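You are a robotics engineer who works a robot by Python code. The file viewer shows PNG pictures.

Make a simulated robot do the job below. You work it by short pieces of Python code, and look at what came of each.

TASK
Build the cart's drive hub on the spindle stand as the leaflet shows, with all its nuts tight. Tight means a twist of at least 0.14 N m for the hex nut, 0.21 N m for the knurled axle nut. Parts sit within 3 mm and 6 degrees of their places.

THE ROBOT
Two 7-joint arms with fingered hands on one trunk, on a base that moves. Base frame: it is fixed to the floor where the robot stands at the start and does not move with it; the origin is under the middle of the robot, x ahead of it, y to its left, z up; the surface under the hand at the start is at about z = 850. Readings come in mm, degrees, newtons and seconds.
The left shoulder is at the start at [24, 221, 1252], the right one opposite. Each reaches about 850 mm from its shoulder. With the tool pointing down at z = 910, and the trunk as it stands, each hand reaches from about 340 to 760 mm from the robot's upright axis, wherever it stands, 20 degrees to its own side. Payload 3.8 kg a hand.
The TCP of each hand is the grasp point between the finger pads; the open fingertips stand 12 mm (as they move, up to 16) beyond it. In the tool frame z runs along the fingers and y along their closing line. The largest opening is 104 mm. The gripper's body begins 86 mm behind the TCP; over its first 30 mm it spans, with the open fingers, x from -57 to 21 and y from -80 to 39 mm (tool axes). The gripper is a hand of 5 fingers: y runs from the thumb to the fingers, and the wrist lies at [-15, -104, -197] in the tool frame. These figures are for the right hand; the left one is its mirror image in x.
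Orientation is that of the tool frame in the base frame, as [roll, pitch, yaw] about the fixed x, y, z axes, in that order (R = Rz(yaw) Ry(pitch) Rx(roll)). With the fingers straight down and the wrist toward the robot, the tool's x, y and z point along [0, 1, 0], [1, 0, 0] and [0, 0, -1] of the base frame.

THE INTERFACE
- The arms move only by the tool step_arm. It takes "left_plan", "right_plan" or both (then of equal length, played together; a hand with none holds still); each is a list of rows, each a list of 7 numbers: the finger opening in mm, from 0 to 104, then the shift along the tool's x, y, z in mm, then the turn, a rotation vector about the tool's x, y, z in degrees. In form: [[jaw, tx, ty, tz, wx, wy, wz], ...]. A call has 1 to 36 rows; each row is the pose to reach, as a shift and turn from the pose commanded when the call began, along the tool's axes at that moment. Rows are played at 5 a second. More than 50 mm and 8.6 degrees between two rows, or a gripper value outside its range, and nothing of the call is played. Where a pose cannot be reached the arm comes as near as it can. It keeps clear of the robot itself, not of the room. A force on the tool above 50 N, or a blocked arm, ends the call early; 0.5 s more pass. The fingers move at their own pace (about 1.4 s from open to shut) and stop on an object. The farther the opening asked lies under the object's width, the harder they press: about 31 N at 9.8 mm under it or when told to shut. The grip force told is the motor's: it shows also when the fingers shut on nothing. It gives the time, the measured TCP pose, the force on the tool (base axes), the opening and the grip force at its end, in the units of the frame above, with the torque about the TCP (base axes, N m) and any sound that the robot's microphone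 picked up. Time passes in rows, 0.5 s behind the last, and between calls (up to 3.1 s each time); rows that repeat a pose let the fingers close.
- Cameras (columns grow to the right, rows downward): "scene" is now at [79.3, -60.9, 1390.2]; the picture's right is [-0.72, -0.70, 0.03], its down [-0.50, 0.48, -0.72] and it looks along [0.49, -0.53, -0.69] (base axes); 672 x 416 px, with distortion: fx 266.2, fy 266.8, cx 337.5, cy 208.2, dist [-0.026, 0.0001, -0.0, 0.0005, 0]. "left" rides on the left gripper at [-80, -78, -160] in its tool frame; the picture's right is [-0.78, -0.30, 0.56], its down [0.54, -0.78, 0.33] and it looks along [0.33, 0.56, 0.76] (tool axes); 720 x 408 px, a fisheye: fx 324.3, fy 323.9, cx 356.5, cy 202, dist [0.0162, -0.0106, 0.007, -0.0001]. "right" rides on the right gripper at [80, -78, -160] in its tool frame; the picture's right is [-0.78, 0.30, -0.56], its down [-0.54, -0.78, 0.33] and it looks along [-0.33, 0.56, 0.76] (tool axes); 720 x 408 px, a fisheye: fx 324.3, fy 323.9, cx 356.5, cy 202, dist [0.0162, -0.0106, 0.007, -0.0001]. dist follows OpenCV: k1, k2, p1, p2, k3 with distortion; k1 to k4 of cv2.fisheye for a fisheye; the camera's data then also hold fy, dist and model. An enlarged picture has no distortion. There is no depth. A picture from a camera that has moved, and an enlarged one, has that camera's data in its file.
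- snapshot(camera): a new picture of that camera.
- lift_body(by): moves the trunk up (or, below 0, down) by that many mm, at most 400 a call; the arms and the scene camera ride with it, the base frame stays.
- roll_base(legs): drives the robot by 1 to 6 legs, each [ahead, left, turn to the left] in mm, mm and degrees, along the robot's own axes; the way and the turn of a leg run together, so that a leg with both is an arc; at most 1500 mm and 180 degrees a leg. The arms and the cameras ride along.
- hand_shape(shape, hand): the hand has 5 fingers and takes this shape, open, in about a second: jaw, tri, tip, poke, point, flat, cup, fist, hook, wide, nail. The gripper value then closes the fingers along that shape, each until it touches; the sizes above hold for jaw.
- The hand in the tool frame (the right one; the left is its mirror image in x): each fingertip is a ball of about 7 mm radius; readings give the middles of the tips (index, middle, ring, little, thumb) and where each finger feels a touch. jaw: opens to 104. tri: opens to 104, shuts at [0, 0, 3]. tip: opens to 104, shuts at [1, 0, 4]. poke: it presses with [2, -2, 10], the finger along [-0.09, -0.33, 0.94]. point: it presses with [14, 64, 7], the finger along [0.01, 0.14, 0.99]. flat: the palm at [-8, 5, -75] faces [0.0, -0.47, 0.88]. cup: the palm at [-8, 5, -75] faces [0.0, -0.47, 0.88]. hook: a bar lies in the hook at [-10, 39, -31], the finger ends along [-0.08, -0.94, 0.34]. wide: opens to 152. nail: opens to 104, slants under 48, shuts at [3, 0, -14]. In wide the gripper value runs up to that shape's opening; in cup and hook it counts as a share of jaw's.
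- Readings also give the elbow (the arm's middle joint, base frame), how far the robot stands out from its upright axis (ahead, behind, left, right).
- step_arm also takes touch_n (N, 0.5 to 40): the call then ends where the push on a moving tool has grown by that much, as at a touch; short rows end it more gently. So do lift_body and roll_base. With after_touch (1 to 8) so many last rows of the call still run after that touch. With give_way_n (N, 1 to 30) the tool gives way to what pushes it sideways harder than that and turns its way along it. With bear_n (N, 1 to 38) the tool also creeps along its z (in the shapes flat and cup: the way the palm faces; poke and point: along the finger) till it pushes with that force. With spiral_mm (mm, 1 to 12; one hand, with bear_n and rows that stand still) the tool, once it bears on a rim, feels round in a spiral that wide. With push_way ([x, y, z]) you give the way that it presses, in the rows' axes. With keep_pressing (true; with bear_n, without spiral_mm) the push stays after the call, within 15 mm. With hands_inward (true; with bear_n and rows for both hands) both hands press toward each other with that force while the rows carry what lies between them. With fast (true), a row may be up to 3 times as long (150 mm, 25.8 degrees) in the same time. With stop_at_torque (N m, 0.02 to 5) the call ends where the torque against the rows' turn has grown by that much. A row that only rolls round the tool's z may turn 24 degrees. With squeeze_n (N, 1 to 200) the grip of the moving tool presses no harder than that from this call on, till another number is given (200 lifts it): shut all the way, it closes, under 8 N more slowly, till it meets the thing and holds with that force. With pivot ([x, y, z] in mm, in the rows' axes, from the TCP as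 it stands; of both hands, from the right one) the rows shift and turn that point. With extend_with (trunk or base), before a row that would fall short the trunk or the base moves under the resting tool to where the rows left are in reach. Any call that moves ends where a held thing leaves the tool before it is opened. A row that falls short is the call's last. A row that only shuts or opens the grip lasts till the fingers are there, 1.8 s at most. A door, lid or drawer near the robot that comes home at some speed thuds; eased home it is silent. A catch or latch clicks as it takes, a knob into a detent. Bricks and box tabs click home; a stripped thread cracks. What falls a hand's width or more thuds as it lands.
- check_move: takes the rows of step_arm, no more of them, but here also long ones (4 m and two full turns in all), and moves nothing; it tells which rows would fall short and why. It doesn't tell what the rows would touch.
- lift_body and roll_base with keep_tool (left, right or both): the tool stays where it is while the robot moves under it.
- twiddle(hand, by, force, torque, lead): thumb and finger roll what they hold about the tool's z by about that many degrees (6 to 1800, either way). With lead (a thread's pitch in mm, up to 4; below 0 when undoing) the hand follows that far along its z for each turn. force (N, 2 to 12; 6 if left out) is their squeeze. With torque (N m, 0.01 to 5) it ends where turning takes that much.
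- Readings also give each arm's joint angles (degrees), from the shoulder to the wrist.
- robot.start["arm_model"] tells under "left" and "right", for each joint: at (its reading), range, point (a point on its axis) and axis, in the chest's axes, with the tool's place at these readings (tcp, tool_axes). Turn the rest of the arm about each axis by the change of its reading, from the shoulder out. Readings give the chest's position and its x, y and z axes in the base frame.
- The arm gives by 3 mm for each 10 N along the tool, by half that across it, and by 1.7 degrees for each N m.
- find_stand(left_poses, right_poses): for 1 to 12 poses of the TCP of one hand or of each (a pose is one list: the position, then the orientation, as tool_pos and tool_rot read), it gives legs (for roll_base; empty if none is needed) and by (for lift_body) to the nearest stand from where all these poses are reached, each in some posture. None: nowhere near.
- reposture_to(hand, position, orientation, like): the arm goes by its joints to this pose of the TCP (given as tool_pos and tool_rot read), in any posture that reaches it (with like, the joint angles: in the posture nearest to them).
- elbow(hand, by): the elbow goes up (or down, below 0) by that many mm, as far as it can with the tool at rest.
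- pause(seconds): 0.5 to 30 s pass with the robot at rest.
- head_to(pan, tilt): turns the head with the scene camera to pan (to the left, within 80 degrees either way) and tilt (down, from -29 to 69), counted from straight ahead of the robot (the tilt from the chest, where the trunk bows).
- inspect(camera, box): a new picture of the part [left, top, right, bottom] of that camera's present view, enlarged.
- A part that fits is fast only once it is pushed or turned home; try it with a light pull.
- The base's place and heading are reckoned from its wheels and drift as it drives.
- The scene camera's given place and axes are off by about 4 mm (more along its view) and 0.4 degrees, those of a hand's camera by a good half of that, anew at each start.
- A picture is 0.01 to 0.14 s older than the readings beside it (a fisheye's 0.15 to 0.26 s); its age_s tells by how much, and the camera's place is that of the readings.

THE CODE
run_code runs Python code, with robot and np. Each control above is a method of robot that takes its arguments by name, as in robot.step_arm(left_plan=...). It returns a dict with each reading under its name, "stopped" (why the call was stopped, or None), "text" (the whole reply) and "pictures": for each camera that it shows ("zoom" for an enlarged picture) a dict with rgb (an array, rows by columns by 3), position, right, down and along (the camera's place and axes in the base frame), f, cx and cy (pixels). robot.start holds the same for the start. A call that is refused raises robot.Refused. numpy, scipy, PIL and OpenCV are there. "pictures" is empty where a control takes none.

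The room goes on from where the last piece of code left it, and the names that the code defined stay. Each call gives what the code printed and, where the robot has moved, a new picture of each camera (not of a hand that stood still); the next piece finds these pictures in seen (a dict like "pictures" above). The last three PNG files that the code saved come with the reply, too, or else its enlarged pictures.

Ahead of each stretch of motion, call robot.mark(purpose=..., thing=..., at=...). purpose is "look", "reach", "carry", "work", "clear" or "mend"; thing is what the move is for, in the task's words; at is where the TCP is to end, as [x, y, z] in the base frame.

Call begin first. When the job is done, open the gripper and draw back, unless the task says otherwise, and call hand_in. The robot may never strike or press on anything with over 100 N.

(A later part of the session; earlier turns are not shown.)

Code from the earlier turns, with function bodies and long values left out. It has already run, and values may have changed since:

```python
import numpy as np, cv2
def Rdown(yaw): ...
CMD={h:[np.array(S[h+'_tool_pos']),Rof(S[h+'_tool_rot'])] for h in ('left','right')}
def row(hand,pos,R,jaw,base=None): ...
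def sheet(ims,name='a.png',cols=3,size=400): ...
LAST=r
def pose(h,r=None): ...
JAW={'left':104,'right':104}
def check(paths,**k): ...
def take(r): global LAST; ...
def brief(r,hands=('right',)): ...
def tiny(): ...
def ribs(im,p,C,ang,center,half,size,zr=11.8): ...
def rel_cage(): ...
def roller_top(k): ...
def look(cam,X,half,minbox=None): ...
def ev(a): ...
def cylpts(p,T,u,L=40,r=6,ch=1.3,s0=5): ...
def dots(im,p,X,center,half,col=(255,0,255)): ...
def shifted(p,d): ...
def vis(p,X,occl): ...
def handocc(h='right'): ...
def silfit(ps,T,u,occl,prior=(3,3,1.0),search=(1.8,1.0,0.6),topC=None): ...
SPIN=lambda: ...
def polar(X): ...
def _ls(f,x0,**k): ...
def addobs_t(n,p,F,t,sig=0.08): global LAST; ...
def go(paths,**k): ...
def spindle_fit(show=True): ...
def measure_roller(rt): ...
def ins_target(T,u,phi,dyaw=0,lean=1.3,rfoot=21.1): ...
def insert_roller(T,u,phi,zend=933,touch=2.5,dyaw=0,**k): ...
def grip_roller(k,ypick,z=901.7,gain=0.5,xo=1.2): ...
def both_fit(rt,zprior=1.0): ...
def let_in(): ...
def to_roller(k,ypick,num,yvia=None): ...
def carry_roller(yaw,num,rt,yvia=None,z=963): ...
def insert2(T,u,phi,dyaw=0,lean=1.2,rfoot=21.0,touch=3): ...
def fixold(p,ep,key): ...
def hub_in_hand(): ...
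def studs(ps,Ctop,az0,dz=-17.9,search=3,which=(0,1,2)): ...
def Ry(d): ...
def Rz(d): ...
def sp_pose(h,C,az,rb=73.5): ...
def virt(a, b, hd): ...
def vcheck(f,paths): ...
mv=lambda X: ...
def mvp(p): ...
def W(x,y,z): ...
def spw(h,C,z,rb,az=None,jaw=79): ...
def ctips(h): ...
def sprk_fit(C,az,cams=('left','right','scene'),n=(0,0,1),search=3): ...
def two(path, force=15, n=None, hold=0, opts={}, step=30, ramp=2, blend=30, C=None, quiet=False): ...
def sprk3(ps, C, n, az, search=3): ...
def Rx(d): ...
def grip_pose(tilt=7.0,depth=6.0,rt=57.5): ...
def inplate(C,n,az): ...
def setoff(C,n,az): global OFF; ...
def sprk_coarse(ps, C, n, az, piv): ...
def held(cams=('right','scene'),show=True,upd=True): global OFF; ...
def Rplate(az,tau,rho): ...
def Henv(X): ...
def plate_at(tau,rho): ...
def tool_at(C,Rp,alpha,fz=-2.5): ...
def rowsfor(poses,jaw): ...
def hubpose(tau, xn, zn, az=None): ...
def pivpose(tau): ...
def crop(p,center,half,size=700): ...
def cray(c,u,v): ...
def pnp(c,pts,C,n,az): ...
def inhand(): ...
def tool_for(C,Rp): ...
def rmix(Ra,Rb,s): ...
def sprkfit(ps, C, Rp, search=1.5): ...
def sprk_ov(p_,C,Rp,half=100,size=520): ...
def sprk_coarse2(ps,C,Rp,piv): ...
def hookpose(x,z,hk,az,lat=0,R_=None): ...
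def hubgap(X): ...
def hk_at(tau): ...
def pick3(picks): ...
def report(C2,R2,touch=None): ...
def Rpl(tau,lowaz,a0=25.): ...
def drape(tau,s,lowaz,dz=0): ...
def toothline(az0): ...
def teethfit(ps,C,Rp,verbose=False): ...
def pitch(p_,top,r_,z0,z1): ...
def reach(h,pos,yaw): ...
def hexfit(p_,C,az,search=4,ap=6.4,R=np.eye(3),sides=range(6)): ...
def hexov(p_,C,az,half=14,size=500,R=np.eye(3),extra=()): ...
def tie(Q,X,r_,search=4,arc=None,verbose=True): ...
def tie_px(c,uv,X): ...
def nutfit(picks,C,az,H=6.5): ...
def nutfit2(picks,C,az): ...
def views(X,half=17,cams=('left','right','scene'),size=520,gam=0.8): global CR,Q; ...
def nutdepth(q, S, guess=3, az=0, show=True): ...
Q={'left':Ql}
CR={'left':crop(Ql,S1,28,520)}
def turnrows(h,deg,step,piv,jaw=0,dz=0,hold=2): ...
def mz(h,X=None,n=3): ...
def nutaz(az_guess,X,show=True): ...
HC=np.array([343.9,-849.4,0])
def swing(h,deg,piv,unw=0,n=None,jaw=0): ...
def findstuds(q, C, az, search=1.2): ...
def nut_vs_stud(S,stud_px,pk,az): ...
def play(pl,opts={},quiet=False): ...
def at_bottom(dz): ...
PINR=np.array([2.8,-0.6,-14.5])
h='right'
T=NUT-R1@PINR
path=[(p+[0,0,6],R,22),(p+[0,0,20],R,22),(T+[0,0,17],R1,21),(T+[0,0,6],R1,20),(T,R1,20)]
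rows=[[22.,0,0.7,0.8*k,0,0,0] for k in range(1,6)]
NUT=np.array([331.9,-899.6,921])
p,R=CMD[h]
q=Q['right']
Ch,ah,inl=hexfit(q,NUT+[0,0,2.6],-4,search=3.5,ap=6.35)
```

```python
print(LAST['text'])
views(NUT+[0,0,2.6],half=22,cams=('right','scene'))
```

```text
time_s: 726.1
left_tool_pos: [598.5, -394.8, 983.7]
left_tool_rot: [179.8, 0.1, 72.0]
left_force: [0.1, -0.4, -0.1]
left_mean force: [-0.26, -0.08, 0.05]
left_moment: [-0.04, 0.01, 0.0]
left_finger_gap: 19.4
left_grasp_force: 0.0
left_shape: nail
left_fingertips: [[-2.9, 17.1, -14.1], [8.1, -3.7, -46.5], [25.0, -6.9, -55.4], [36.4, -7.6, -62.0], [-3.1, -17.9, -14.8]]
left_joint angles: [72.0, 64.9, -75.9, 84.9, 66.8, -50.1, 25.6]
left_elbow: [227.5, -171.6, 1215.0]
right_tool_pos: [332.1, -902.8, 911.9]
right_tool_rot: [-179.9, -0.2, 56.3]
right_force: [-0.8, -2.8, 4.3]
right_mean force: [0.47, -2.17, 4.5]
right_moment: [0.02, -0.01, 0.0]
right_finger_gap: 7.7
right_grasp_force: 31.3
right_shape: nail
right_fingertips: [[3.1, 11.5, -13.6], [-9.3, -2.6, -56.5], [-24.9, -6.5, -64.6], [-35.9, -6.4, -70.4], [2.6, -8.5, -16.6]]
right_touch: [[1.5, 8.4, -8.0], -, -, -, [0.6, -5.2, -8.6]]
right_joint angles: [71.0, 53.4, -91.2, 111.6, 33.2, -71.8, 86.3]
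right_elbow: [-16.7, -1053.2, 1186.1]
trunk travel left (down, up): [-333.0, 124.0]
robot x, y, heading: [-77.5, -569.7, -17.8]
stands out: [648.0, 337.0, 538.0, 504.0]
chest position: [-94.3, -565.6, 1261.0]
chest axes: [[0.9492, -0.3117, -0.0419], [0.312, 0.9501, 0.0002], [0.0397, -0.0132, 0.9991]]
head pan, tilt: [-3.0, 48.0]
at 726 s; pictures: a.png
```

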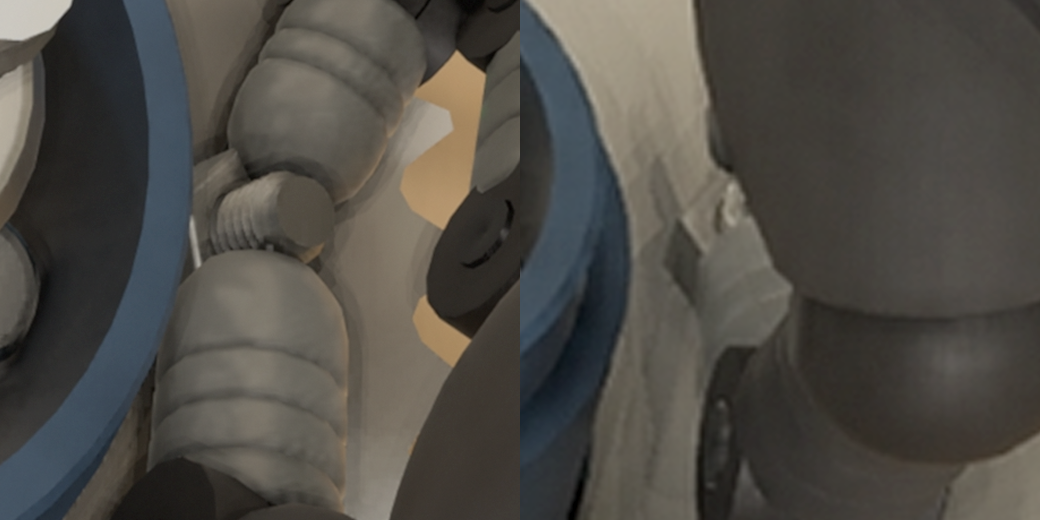

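```python
piv=np.array([2.85,0.8,-14.0])
p,R=CMD[h]; nut=p+R@piv; print('nut',nut,'az',np.degrees(np.arctan2(*(nut-HC)[1::-1])),np.hypot(*(nut-HC)[:2]))
HC=np.array([343.4,-847.6,0.])
az0=np.degrees(np.arctan2(*(nut-HC)[1::-1])); dsw=(-137.0)-az0; print(az0,dsw,np.hypot(*(nut-HC)[:2]))
def swing2(h,deg,piv,extra,n,jaw=0,dz=0):
    p0,R0=CMD[h]; nut=p0+R0@np.array(piv,float); out=[]
    for i in range(1,n+1):
        s=0.5-0.5*np.cos(np.pi*i/n); Qz=Rz(deg*s); R_=Rz(extra*s)@Qz@R0; x=HC+Qz@(nut-HC)+[0,0,dz*min(1,3*s)]; out.append(row(h,x-R_@np.array(piv,float),R_,jaw,CMD[h]))
    return out
rows=swing2(h,dsw,piv,-16,16,dz=0.7); rows+= [rows[-1]]*2
print(robot.check_move(right_plan=rows)['text'])
```

```text
nut [ 332.97 -900.53  923.8 ] az -102.06692251160752 52.28820883104128
-101.14798867279455 -35.852011327205446 53.95084793488696
every row is in reach
right fingertips at the last pose, as now bent (base frame): [[305.0, -895.0, 924.0], [292.0, -881.0, 967.0], [276.0, -880.0, 974.0], [265.0, -880.0, 980.0], [302.0, -875.0, 926.0]]
at 726 s; pictures: scene
```

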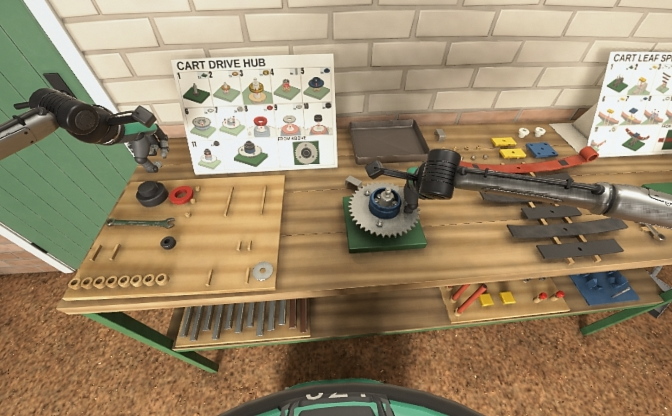

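```python
rows=swing2(h,dsw,piv,-13,16,dz=0.7); rows+= [rows[-1]]*2
robot.mark(purpose='work',thing='third hex nut',at=[301,-885,911])
r=play({'right_plan':rows})
p,R=CMD[h]; NUT=pose(h)[0]+R@piv; print(NUT, mz(h,NUT), LAST['right_mean force'], LAST.get('right_touch'), LAST['right_finger_gap'], LAST['right_grasp_force'])
views(NUT,half=40,cams=('right','scene'))
```

```text
t=729.9 stopped=None
 right pos [301.9, -884.9, 916.2] rot [180.0, -0.4, 6.8] F [2.0, -6.3, 12.4] M [0.02, -0.06, 0.02] gap 1.8 grip 30.5 q [67, 39, -85, 105, 39, -108, 128]
 left_mean force: [-0.05, -0.18, 0.09] | right_mean force: [1.69, -6.13, 11.46] | right_touch: [[4.6, 6.6, -8.3], -, -, -, [4.7, -1.2, -9.7]]
  meas-cmd [ 0.88 -0.94  5.7 ] cmd [ 301.02 -883.96  910.5 ] rows 18
[ 304.83 -885.34  930.2 ] [-0.024, 0.006, -0.011] [1.02, -6.1, 10.88] [[6.3, 6.3, -9.3], None, None, None, [5.3, -1.1, -10.4]] 1.8 31.4
at 731 s; pictures: scene, right, a.png
```

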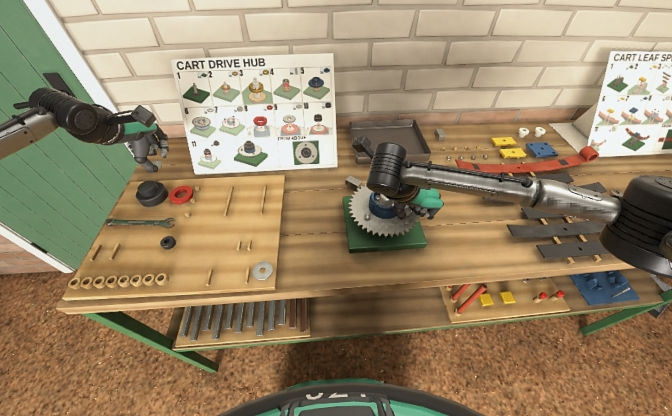

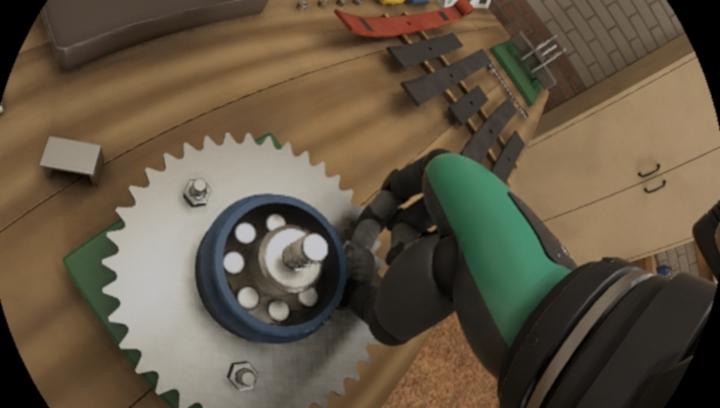

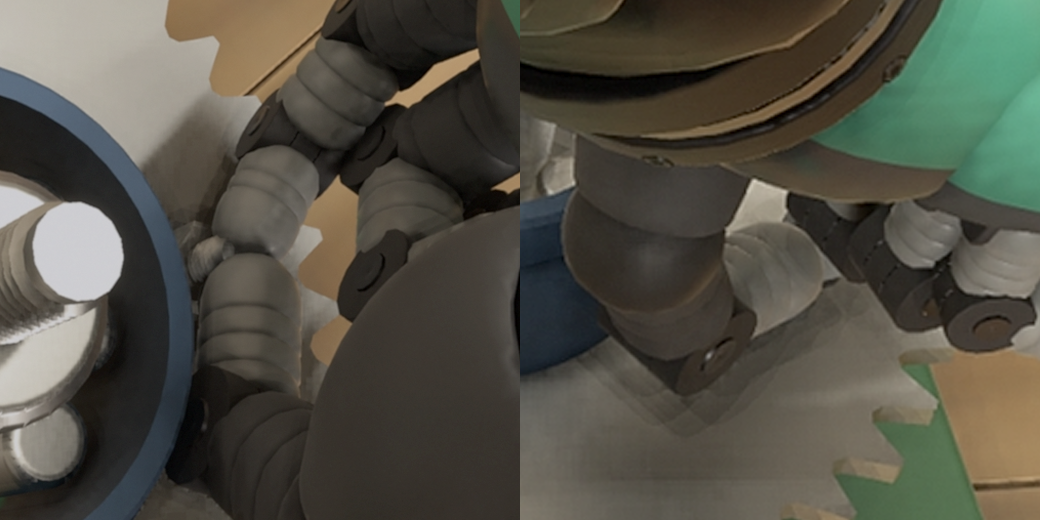

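```python
p,R=CMD[h]
NUT=np.r_[HC[:2],923.6]+54*ev(-137)
R1=Rdown(62); T=NUT-R1@PINR; T[2]=924
robot.mark(purpose='mend',thing='third hex nut',at=T.round(1).tolist())
r=play({'right_plan':[[10.,0,0,-4,0,0,0],[22.,0,0,-7,0,0,0],[22.,0,0,-8,0,0,0],[22.,0,0,-8,0,0,0]]},{'squeeze_n':6},quiet=True)
p,R=CMD[h]
r=go({h:[(np.r_[p[:2],924],R,22),(T,R1,22)]},step=10,astep=7,blend=4,hold=3)
views(NUT,half=25,cams=('right',))
q=Q['right']; p,R=CMD['right']
Ch,ah,inl=hexfit(q,NUT,-45,search=5,ap=6.35); print(Ch,ah,inl,R.T@(Ch-p), 'stud az',np.degrees(np.arctan2(*(Ch-HC)[1::-1])))
sheet([CR['right'][0],hexov(q,Ch,ah,14,520)],size=520,cols=2)
```

```text
t=735.6 stopped=None
 right pos [301.2, -888.2, 922.9] rot [-179.7, 0.0, 62.0] F [0.2, -0.5, -0.7] M [0.0, 0.0, 0.0] gap 22.3 grip 0.1 q [72, 58, -93, 120, 33, -71, 84]
 left_mean force: [-0.03, 0.01, -0.14] | right_mean force: [-0.22, 0.42, -0.17]
  meas-cmd [-1.92 -1.02 -1.1 ] cmd [ 303.12 -887.18  924.  ] rows 14
  meas-target [-1.92 -1.02 -1.1 ]
[ 308.83 -888.93  923.6 ] -36.5628833985114 0.6111111111111112 [1.14 5.86 0.4 ] stud az -129.9104060020982
at 736 s; pictures: scene, right, a.png
```

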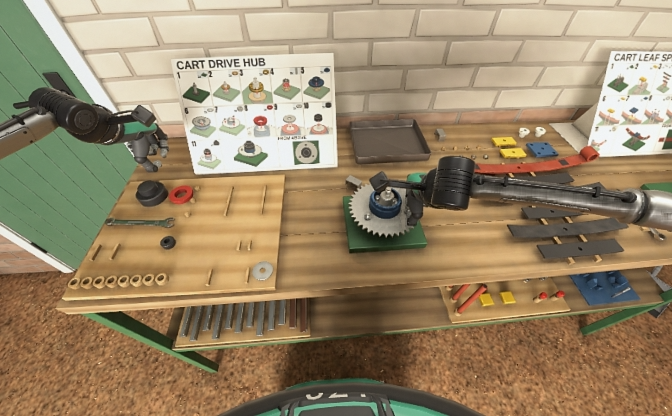

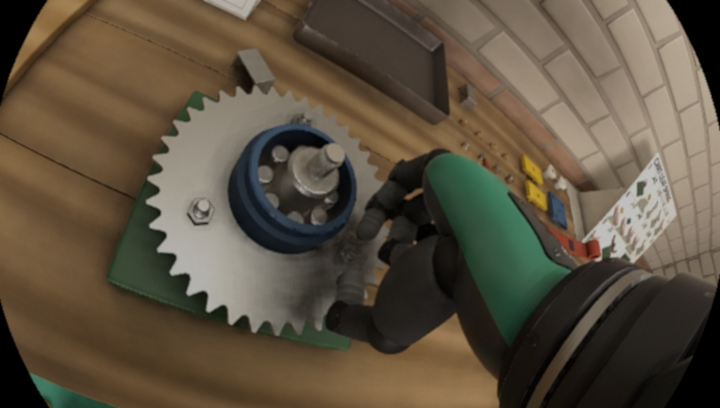

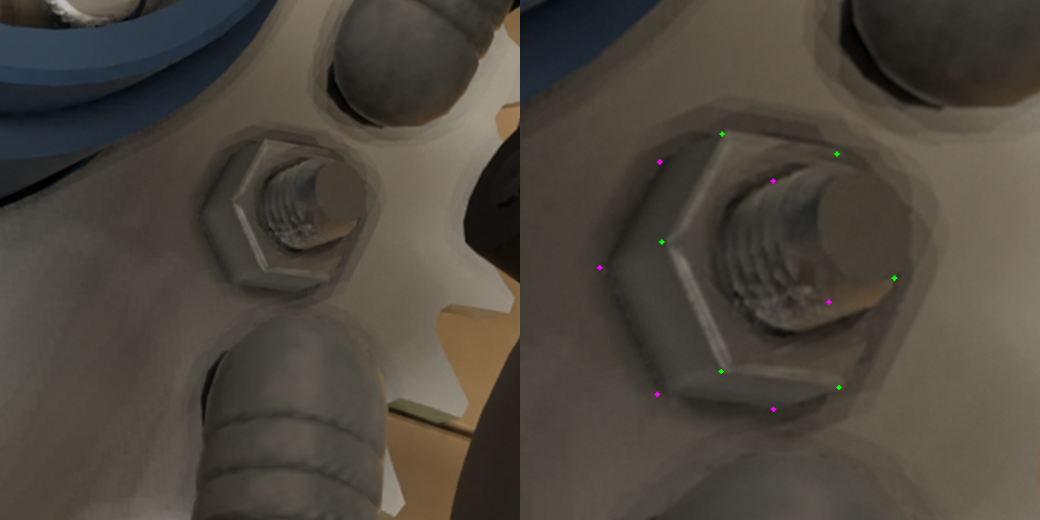

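```python
NUT=Ch.copy(); R1=Rdown(78); T=NUT-R1@PINR; T[2]=913.0
p,R=CMD[h]
path=[(T+[0,0,8],R1,22),(T,R1,22)]
print(check({h:path}))
robot.mark(purpose='reach',thing='third hex nut',at=T.round(1).tolist())
r=go({h:path},step=7,astep=5,blend=3,hold=3)
views(NUT,half=25,cams=('right',))
q=Q['right']; p,R=CMD['right']
Ch,ah,inl=hexfit(q,NUT,-37,search=4,ap=6.35); print(Ch,ah,inl,R.T@(Ch-p), 'stud az',np.degrees(np.arctan2(*(Ch-HC)[1::-1])))
sheet([CR['right'][0],hexov(q,Ch,ah,14,520)],size=520,cols=2)
```

```text
5 rows: every row is in reach
True
t=737.7 stopped=None
 right pos [309.2, -891.7, 912.4] rot [179.9, -0.1, 78.2] F [0.0, -0.5, -0.4] M [0.03, 0.0, -0.02] gap 22.3 grip 0.1 q [72, 62, -94, 118, 36, -56, 67]
 left_mean force: [0.35, -0.23, 0.01] | right_mean force: [-0.12, 0.01, 0.43]
  meas-cmd [ 0.37  0.09 -0.6 ] cmd [ 308.83 -891.79  913.  ] rows 10
  meas-target [ 0.37  0.09 -0.6 ]
[ 308.36 -888.34  923.6 ] -36.46212205364078 0.6481481481481481 [  3.28  -1.19 -10.6 ] stud az -130.7031441000181
at 738 s; pictures: scene, right, a.png
```

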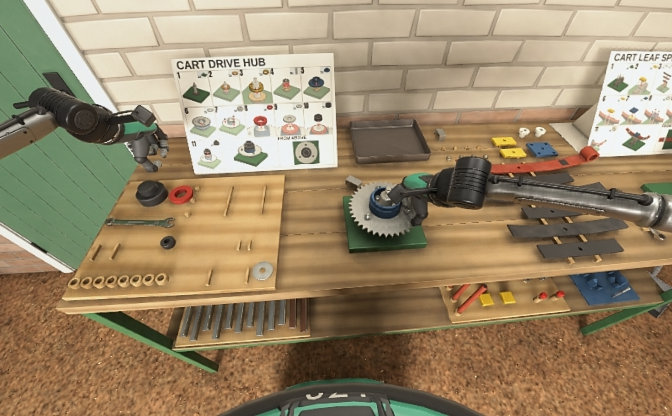

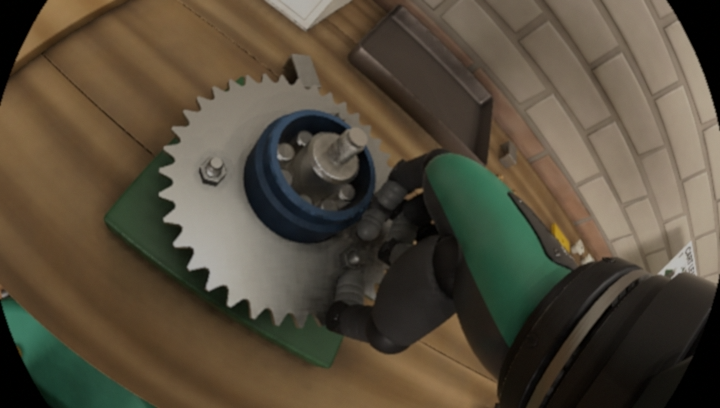

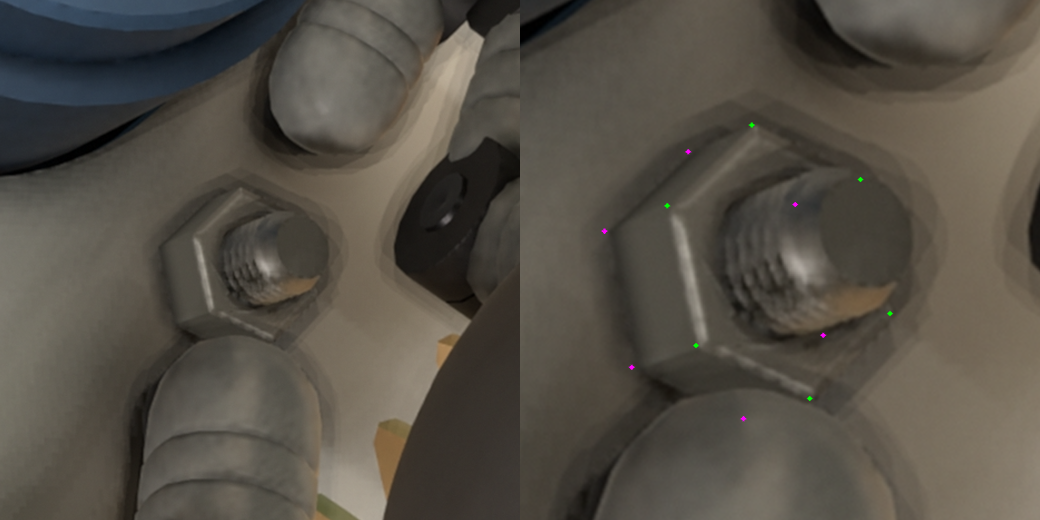

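```python
robot.mark(purpose='work',thing='third hex nut',at=(CMD[h][0]+[0,0,-4.8]).round(1).tolist())
rows=[[22.,0.5,-1.0,1.6,0,0,0],[22.,0.5,-1.0,3.2,0,0,0],[22.,0.5,-1.0,4.8,0,0,0],[22.,0.5,-1.0,4.8,0,0,0]]+[[0.,0.5,-1.0,4.8,0,0,0]]*4
r=play({'right_plan':rows},{'squeeze_n':200})
p,R=CMD[h]; NUT=pose(h)[0]+R@piv
print(mz(h,NUT,2), LAST['right_mean force'], LAST.get('right_touch'), LAST['right_finger_gap'], LAST['right_grasp_force'], pose(h)[0]-p, LAST['right_fingertips'])
views(NUT,half=22,cams=('right',))
```

```text
t=739.8 stopped=None
 right pos [308.4, -892.0, 909.9] rot [179.6, 0.0, 78.2] F [1.6, -1.9, 0.2] M [-0.23, -0.78, -0.09] gap 5.9 grip 30.5 q [72, 62, -94, 118, 35, -56, 67]
 left_mean force: [0.29, -0.2, -0.08] | right_mean force: [-0.01, -1.52, 5.74]
  meas-cmd [ 0.44 -0.9   1.7 ] cmd [ 307.96 -891.1   908.2 ] rows 8
[0.018, 0.026] [-3.46, -1.7, 11.34] [[3.6, 3.4, -9.0], None, None, None, [2.5, -5.7, -9.8]] 2.4 31.8 [ 0.34 -0.1   6.2 ] [[3.3, 5.7, -14.4], [-8.0, -2.6, -57.6], [-25.2, -6.3, -65.1], [-36.5, -7.4, -69.0], [2.4, -10.5, -16.0]]
at 741 s; pictures: scene, right, a.png
```

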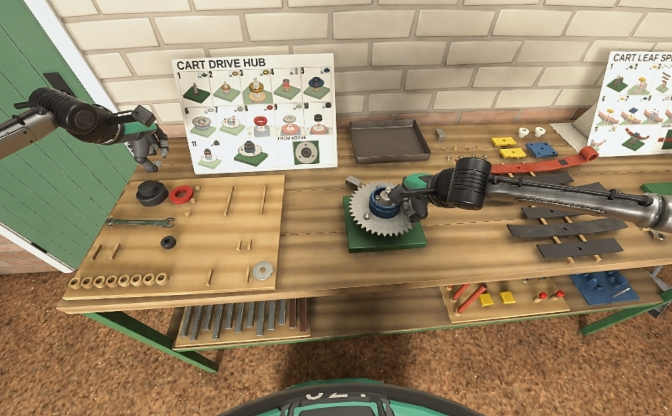

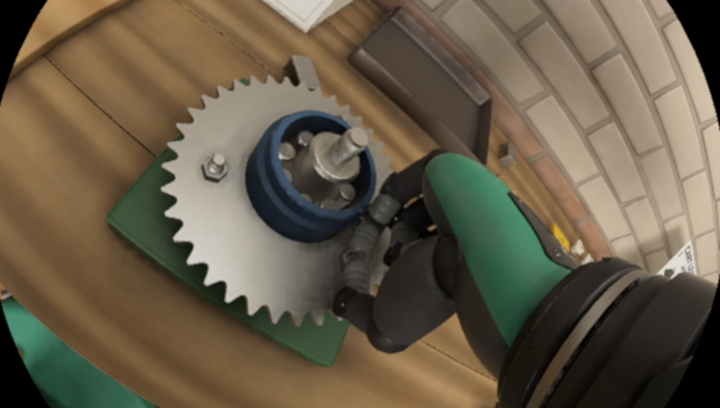

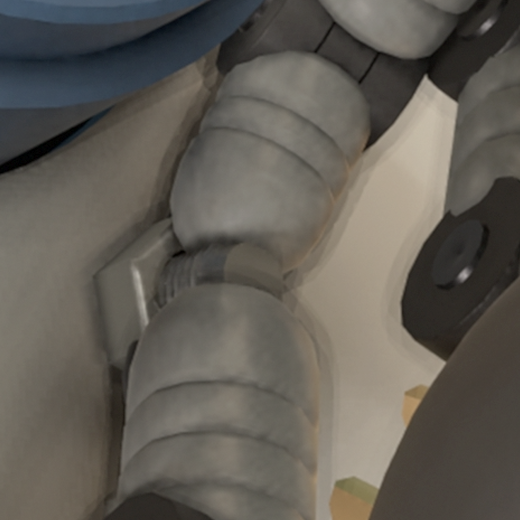

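```python
p,R=CMD[h]
NUT=np.array([308.4,-888.4,923.6]); R1=Rdown(68); T=NUT-R1@PINR; T[2]=913.5
robot.mark(purpose='mend',thing='third hex nut',at=T.round(1).tolist())
r=play({'right_plan':[[10.,0,0,-5,0,0,0],[21.,0,0,-6.5,0,0,0],[21.,0,0,-6.5,0,0,0]]},{'squeeze_n':6},quiet=True)
r=go({h:[(T,R1,21)]},step=4,astep=5,ramp=1,hold=3)
views(NUT,half=25,cams=('right',))
q=Q['right']; p,R=CMD['right']
Ch,ah,inl=hexfit(q,NUT,-37,search=6,ap=6.35); print(Ch,ah,inl,R.T@(Ch-p), 'stud az',np.degrees(np.arctan2(*(Ch-HC)[1::-1])))
sheet([CR['right'][0],hexov(q,Ch,ah,14,520)],size=520,cols=2)
```

```text
t=743.3 stopped=None
 right pos [309.5, -891.7, 912.5] rot [180.0, -0.1, 68.3] F [0.2, -0.7, 0.3] M [-0.04, 0.01, -0.02] gap 21.5 grip 0.0 q [72, 59, -94, 118, 33, -64, 78]
 left_mean force: [-0.32, 0.09, 0.25] | right_mean force: [-0.67, -0.28, -0.08]
  meas-cmd [ 1.59 -0.48 -1.  ] cmd [ 307.91 -891.22  913.5 ] rows 6
  meas-target [ 1.59 -0.48 -1.  ]
[ 307.35 -887.32  923.6 ] -34.60964650089137 0.6111111111111112 [  3.41  -1.98 -10.1 ] stud az -132.22595903665092
at 743 s; pictures: scene, right, a.png
```

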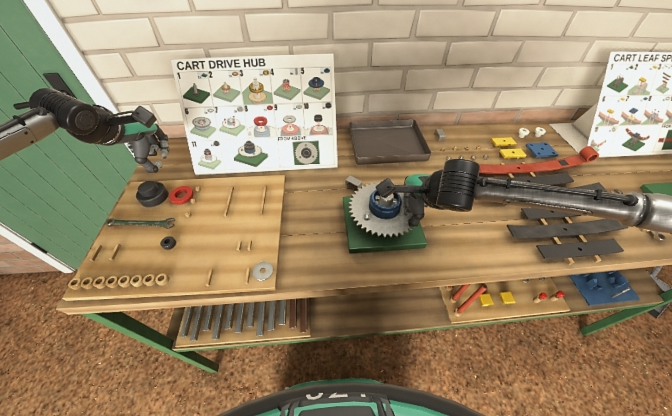

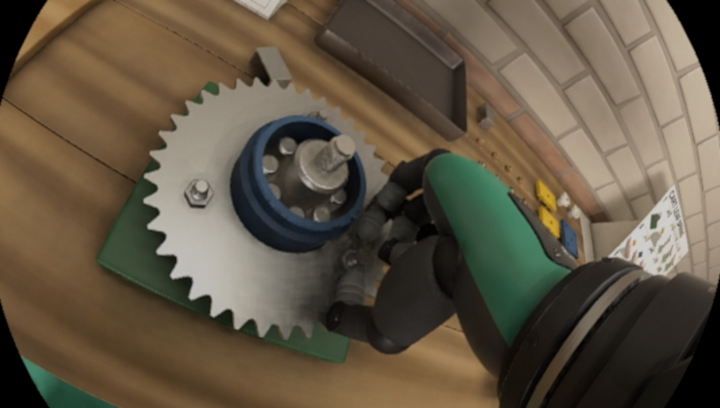

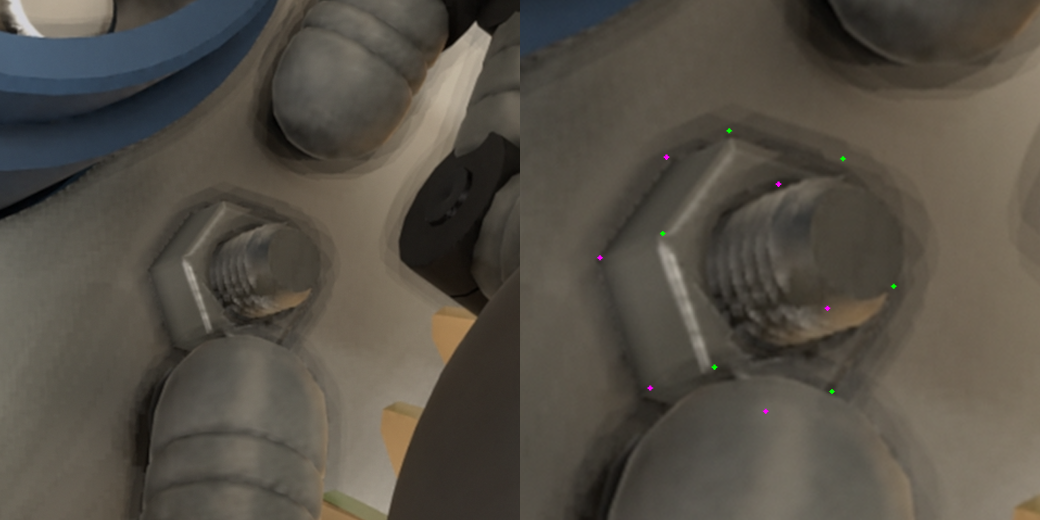

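```python
robot.mark(purpose='mend',thing='third hex nut',at=(CMD[h][0]+[0,0,-3]).round(1).tolist())
r=play({'right_plan':[[21.,1.0,-2.0,0.5,0,0,0],[21.,1.0,-2.0,2.0,0,0,0],[21.,1.0,-2.0,3.2,0,0,0],[21.,1.0,-2.0,3.2,0,0,0]]},quiet=False)
r=play({'right_plan':[[0.,0,0,0,0,0,0]]*4},{'squeeze_n':6,'bear_n':5})
print(LAST['right_fingertips'])
views(NUT,half=22,cams=('right',))
```

```text
t=744.2 stopped=None
 right pos [307.8, -889.2, 911.5] rot [179.9, -0.1, 68.3] F [-0.6, -0.8, 2.8] M [0.02, -0.01, 0.01] gap 21.7 grip 0.1 q [71, 59, -94, 118, 32, -64, 78]
  meas-cmd [1.37 0.34 1.2 ] cmd [ 306.43 -889.54  910.3 ] rows 4
t=746.4 stopped=None
 right pos [307.0, -888.3, 911.7] rot [-179.9, -0.3, 68.1] F [0.7, 0.3, 5.5] M [0.01, 0.03, -0.02] gap 6.0 grip 5.6 q [71, 59, -93, 118, 33, -64, 78]
 left_mean force: [0.24, -0.18, 0.1] | right_mean force: [-0.5, -1.63, 5.1] | right_touch: [[1.9, 4.6, -9.9], -, -, -, [2.6, -6.6, -9.7]]
  meas-cmd [0.44 1.16 1.69] cmd [ 306.56 -889.46  910.01] rows 4
[[3.5, 9.2, -14.0], [-7.3, -2.1, -55.5], [-23.3, -7.0, -63.5], [-37.1, -6.9, -69.5], [1.6, -11.9, -17.5]]
at 747 s; pictures: scene, right, a.png
```

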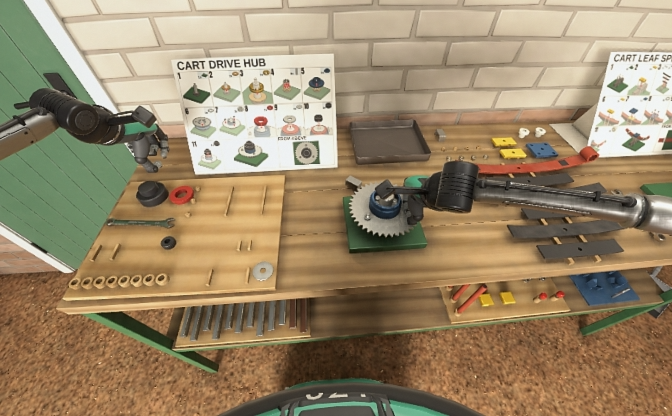

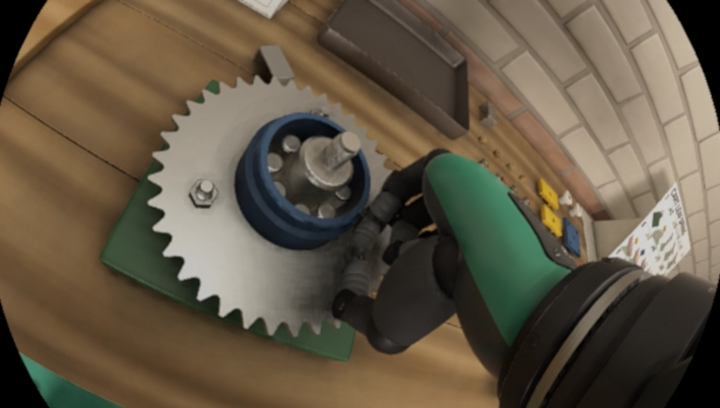

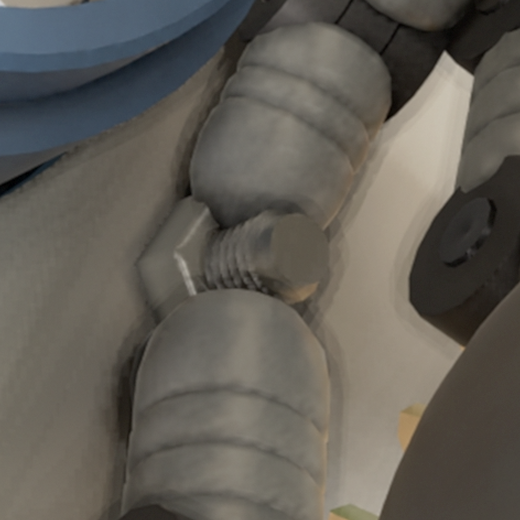

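```python
r=play({'right_plan':[[0.,0,0,0,0,0,0]]*6},{'squeeze_n':8,'bear_n':11})
r=play({'right_plan':[[0.,0,0,0,0,0,0]]*4},{'squeeze_n':22})
print(LAST['right_fingertips'])
views(NUT,half=22,cams=('right',))
```

```text
t=747.9 stopped=None
 right pos [307.5, -888.5, 911.7] rot [179.7, -0.4, 68.5] F [1.3, 0.4, 7.6] M [-0.06, 0.03, 0.04] gap 5.4 grip 7.9 q [71, 59, -93, 118, 32, -64, 78]
 left_mean force: [0.08, -0.03, -0.14] | right_mean force: [-0.01, 0.88, 9.82] | right_touch: [[2.0, 5.6, -10.9], -, -, -, [1.7, -6.9, -9.9]]
  meas-cmd [1.04 0.8  5.1 ] cmd [ 306.46 -889.3   906.6 ] rows 6
t=749.9 stopped=None
 right pos [307.8, -888.6, 911.7] rot [179.8, -0.3, 68.4] F [2.1, 1.3, 11.0] M [0.01, 0.07, 0.0] gap 4.4 grip 21.7 q [71, 59, -93, 118, 32, -64, 78]
 left_mean force: [-0.33, 0.01, -0.01] | right_mean force: [0.67, 0.81, 10.53] | right_touch: [[2.2, 3.7, -11.7], -, -, -, [1.6, -8.0, -10.0]]
  meas-cmd [1.34 0.7  5.1 ] cmd [ 306.46 -889.3   906.6 ] rows 4
[[4.2, 7.0, -12.9], [-7.6, -1.7, -57.4], [-25.9, -4.0, -66.1], [-37.5, -5.4, -70.6], [2.0, -9.6, -17.1]]
at 750 s; pictures: scene, a.png
```

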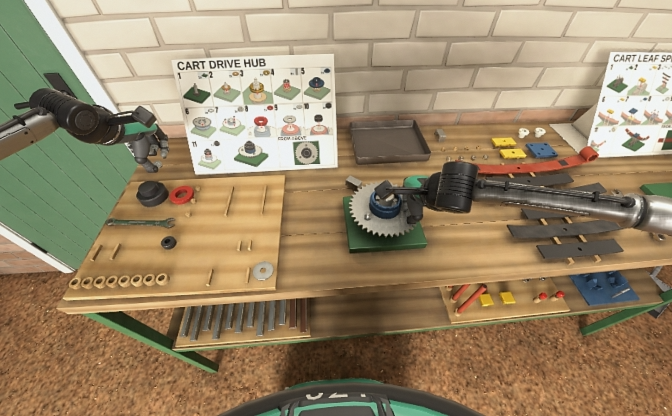

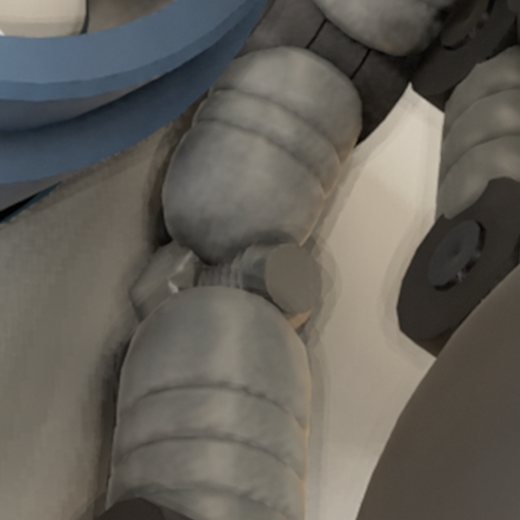

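```python
piv=np.array([2.9,-1.4,-14.])
im_before=CR['right'][0]
NUTm=pose(h)[0]+pose(h)[1]@piv
print('twist0',mz(h,NUTm,1))
robot.mark(purpose='work',thing='third hex nut, tightened',at=CMD[h][0].round(1).tolist())
r=play({'right_plan':turnrows(h,36,2.3,piv,hold=0)},opts=dict(stop_at_torque=0.21))
print(np.array(LAST['right_fingertips'])[[0,4]]); print('twist',mz(h,NUTm,3), LAST['right_mean force'], LAST['right_finger_gap'])
views(NUT,half=22,cams=('right',))
sheet([im_before,CR['right'][0]],cols=2,size=520)
```

```text
twist0 [0.068]
t=754.1 stopped=None
 right pos [307.3, -887.3, 910.5] rot [180.0, -0.2, 32.3] F [7.6, 2.2, 9.5] M [0.1, 0.07, 0.0] gap 1.3 grip 21.9 q [68, 47, -89, 113, 33, -93, 109]
 right_touch: [[2.4, 1.2, -11.2], -, -, -, [1.1, -5.4, -11.6]]
  meas-cmd [2.7  1.64 4.13] cmd [ 304.6  -888.94  906.37] rows 16
[[  4.2   3.9 -15.1]
 [  1.2  -8.8 -17.5]]
twist [0.022, -0.019, -0.008] [6.92, 3.08, 8.82] 1.1
at 756 s; pictures: scene, right, a.png
```

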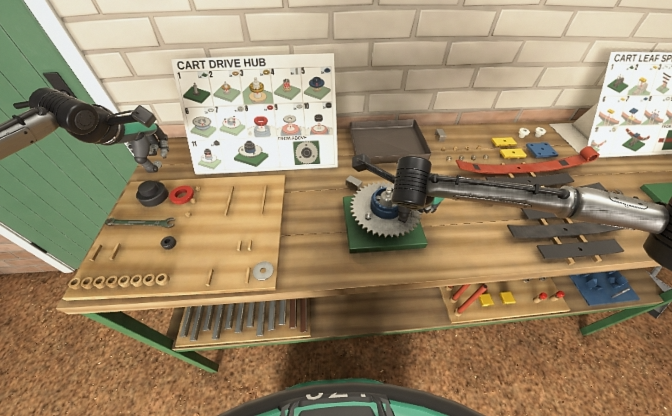

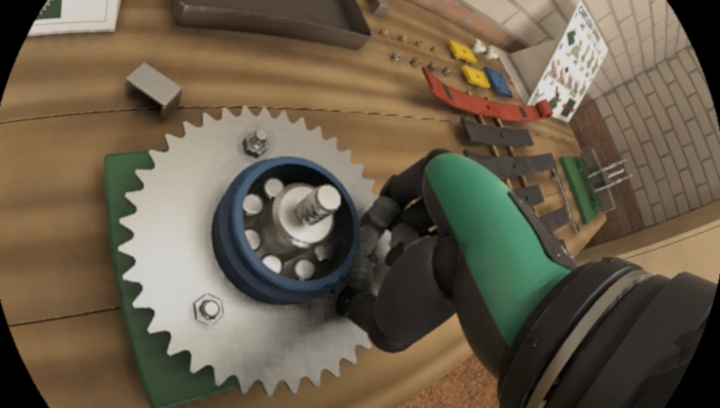

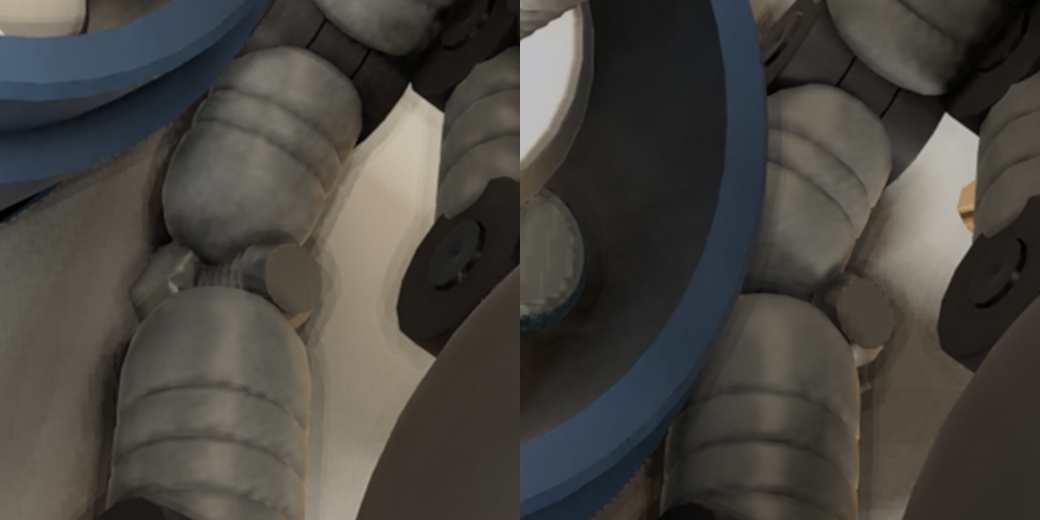

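```python
p,R=CMD[h]
NUT=np.array([307.8,-887.5,923.6]); R1=Rdown(55); T=NUT-R1@np.array([1,0,0]); T[2]=952
robot.mark(purpose='mend',thing='third hex nut',at=T.round(1).tolist())
r=play({'right_plan':[[8.,0,0,-4,0,0,0],[21.,0,0,-6.5,0,0,0],[21.,0,0,-7.5,0,0,0]]},{'squeeze_n':6},quiet=True)
p,R=CMD[h]
r=go({h:[(p+[0,0,16],R,22),(T,R1,24)]},step=14,astep=8,ramp=1,blend=8,quiet=True)
r=robot.hand_shape(shape='tip',hand='right'); take(r); JAW[h]=104; brief(r,('right',)); print(r['right_fingertips'])
views(NUT,half=30,cams=('right',))
q=Q['right']; p,R=CMD['right']
Ch,ah,inl=hexfit(q,NUT,-37,search=7,ap=6.35); print(Ch,ah,inl,R.T@(Ch-p), 'stud az',np.degrees(np.arctan2(*(Ch-HC)[1::-1])), pose(h)[0]-p)
sheet([CR['right'][0],hexov(q,Ch,ah,14,520)],size=520,cols=2)
```

```text
t=760.3 stopped=None
 right pos [307.5, -888.5, 950.6] rot [-180.0, 0.0, 55.1] F [0.2, -0.2, -0.3] M [0.02, 0.0, 0.02] gap 99.6 grip 0.0 q [73, 57, -89, 121, 36, -79, 88]
[[0.4, 55.8, 3.1], [-8.3, -2.9, -47.6], [-24.9, -6.8, -56.1], [-36.4, -7.7, -62.4], [1.1, -59.3, 2.7]]
[ 304.11 -887.68  923.6 ] -39.40352837318308 0.7592592592592593 [-1.26 -2.91 28.4 ] stud az -134.42452807657241 [ 0.27 -0.18 -1.4 ]
at 760 s; pictures: scene, right, a.png
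```

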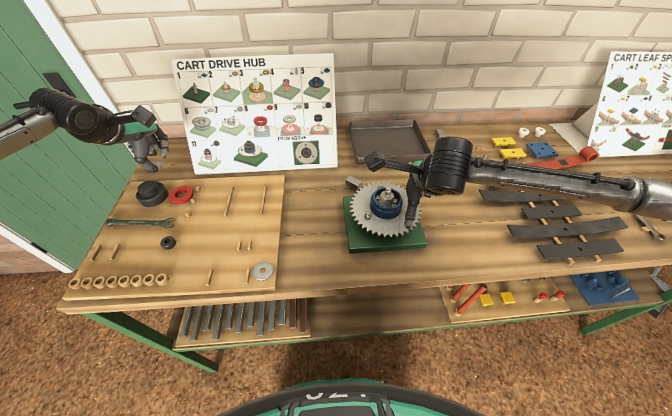

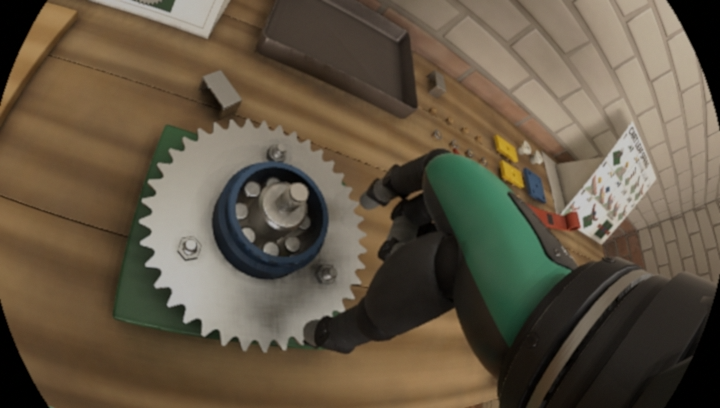

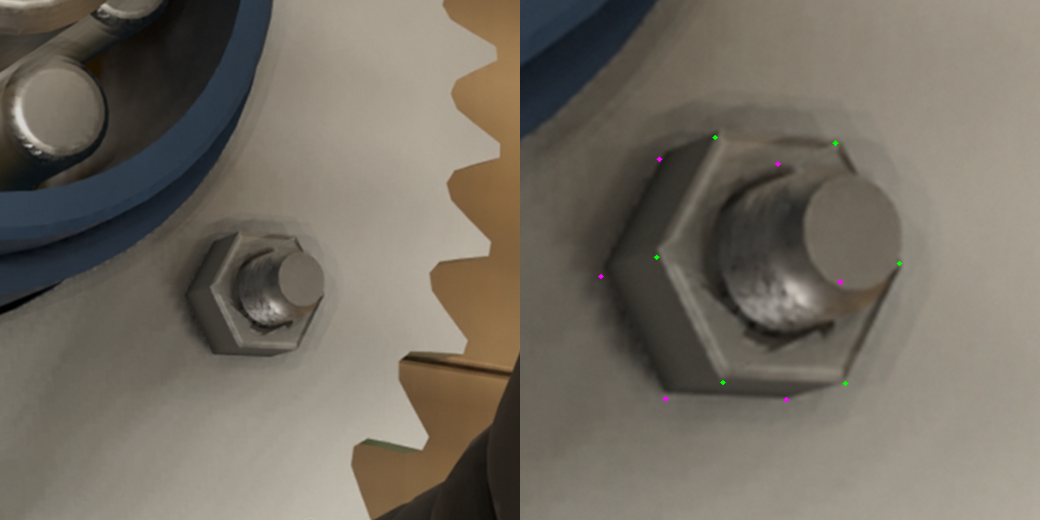

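```python
p,R=CMD[h]; NUT=p+R@np.array([-0.66,-3.47,27.0]); NUT[2]=923.6
PT=np.array([0.8,-0.5,4.])
R1=Rdown(77); T=NUT-R1@PT; T[2]=932.5
robot.mark(purpose='reach',thing='third hex nut',at=T.round(1).tolist())
path=[(np.r_[T[:2],950],rmix(R,R1,0.7),24),(np.r_[T[:2],946],R1,22),(T,R1,22)]
rows=[row(h,p+(np.r_[T[:2],948]-p)*s,rmix(R,R1,s),j,CMD[h]) for s,j in zip(np.linspace(1/7,1,7),(90,76,62,48,36,26,22))]
rows+=[row(h,np.r_[T[:2],z],R1,22,CMD[h]) for z in (944,939,935,932.5,932.5,932.5,932.5)]
print(robot.check_move(right_plan=rows)['text'])
r=play({'right_plan':rows}); print(r['right_fingertips'])
views(NUT,half=30,cams=('right',))
q=Q['right']; p,R=CMD['right']
Ch,ah,inl=hexfit(q,NUT,-39,search=4,ap=6.35); print(Ch,ah,inl,R.T@(Ch-p), 'stud az',np.degrees(np.arctan2(*(Ch-HC)[1::-1])), pose(h)[0]-p)
sheet([CR['right'][0],hexov(q,Ch,ah,14,520)],size=520,cols=2)
```

```text
every row is in reach
right fingertips at the last pose, as now bent (base frame): [[359.0, -900.0, 930.0], [300.0, -895.0, 981.0], [292.0, -911.0, 989.0], [288.0, -921.0, 995.0], [247.0, -873.0, 931.0]]
t=763.2 stopped=None
 right pos [304.6, -887.4, 933.1] rot [-179.8, 0.0, 76.7] F [0.1, 0.2, 1.0] M [0.02, 0.01, 0.0] gap 22.5 grip 0.1 q [71, 63, -90, 120, 38, -60, 67]
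 left_mean force: [-0.04, -0.06, 0.04] | right_mean force: [-0.1, 0.29, 0.2]
  meas-cmd [0.29 0.36 0.6 ] cmd [ 304.31 -887.76  932.5 ] rows 14
[[0.1, 18.0, 3.6], [-9.0, -3.3, -46.8], [-25.0, -6.8, -55.0], [-36.0, -8.1, -61.1], [-0.7, -18.4, 2.8]]
[ 303.88 -888.51  923.6 ] -38.82521821812067 0.7777777777777778 [-0.82 -0.25  8.9 ] stud az -134.01244636282695 [0.29 0.36 0.6 ]
at 763 s; pictures: scene, right, a.png
```

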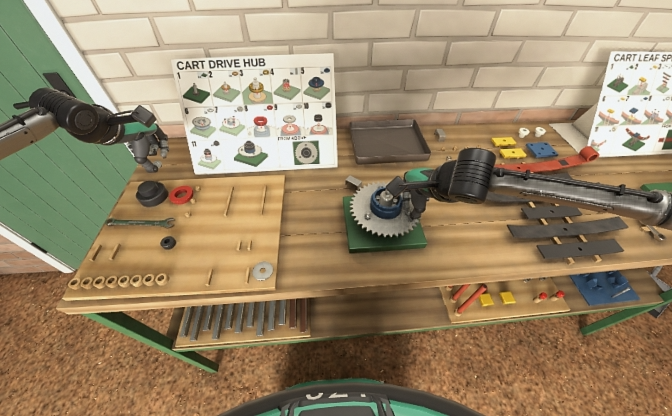

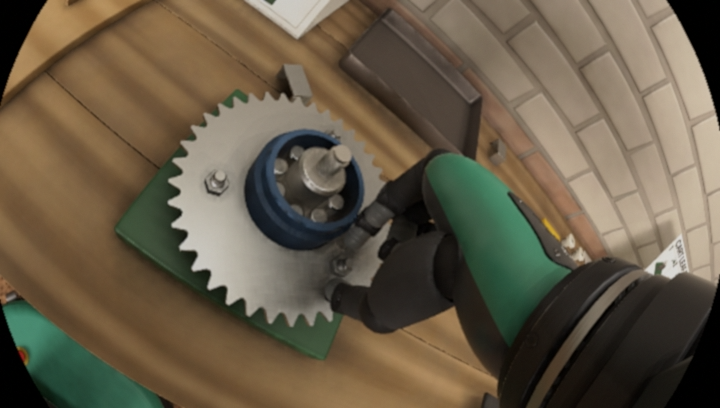

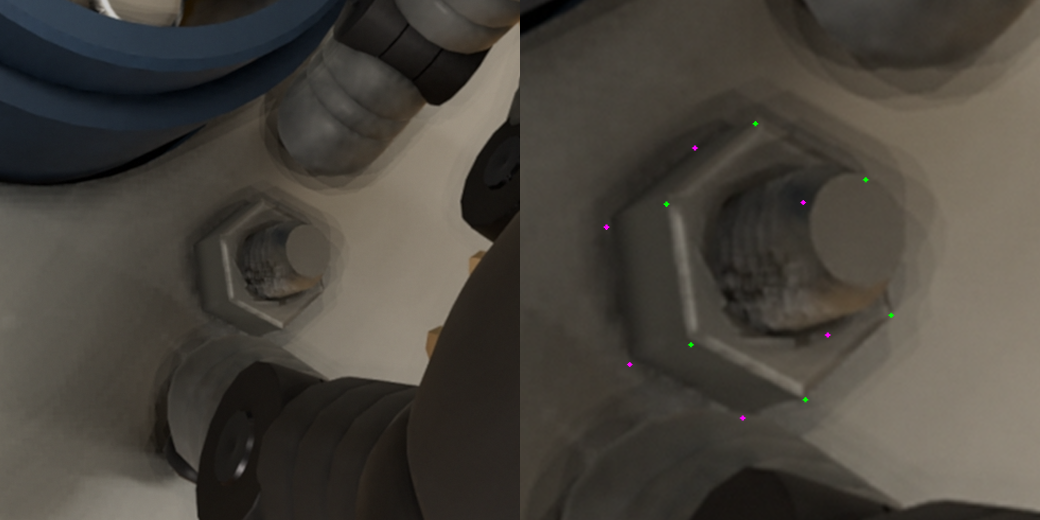

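```python
robot.mark(purpose='reach',thing='third hex nut',at=(CMD[h][0]+[0,0,-4.5]).round(1).tolist())
rows=[[22.,-1.2*min(1,k/2),0.2,1.0*k,0,0,0] for k in range(1,8)]+[[22.,-1.2,0.2,7,0,0,0]]
r=play({'right_plan':rows},{'touch_n':2})
views(NUT,half=25,cams=('right',)); im0=CR['right'][0]
q=Q['right']; p,R=CMD['right']
Ch,ah,inl=hexfit(q,NUT,-39,search=4,ap=6.35); print(Ch,ah,inl,R.T@(Ch-p), pose(h)[0]-p)
```

```text
t=765.0 stopped=None
 right pos [304.2, -890.6, 929.1] rot [179.7, 0.0, 77.0] F [0.6, -2.6, 7.8] M [0.04, 0.06, -0.01] gap 23.4 grip 0.1 q [71, 63, -90, 120, 37, -59, 66]
 right_touch: [[4.5, 18.8, 12.3], -, -, -, [4.6, -23.5, 11.4]]
  meas-cmd [-0.04 -1.62  3.6 ] cmd [ 304.24 -888.98  925.5 ] rows 8
[ 303.23 -882.66  923.6 ] -59.79120191985311 0.7037037037037037 [ 5.93 -2.4   1.9 ] [-0.04 -1.62  3.6 ]
at 766 s; pictures: scene, right, a.png
```

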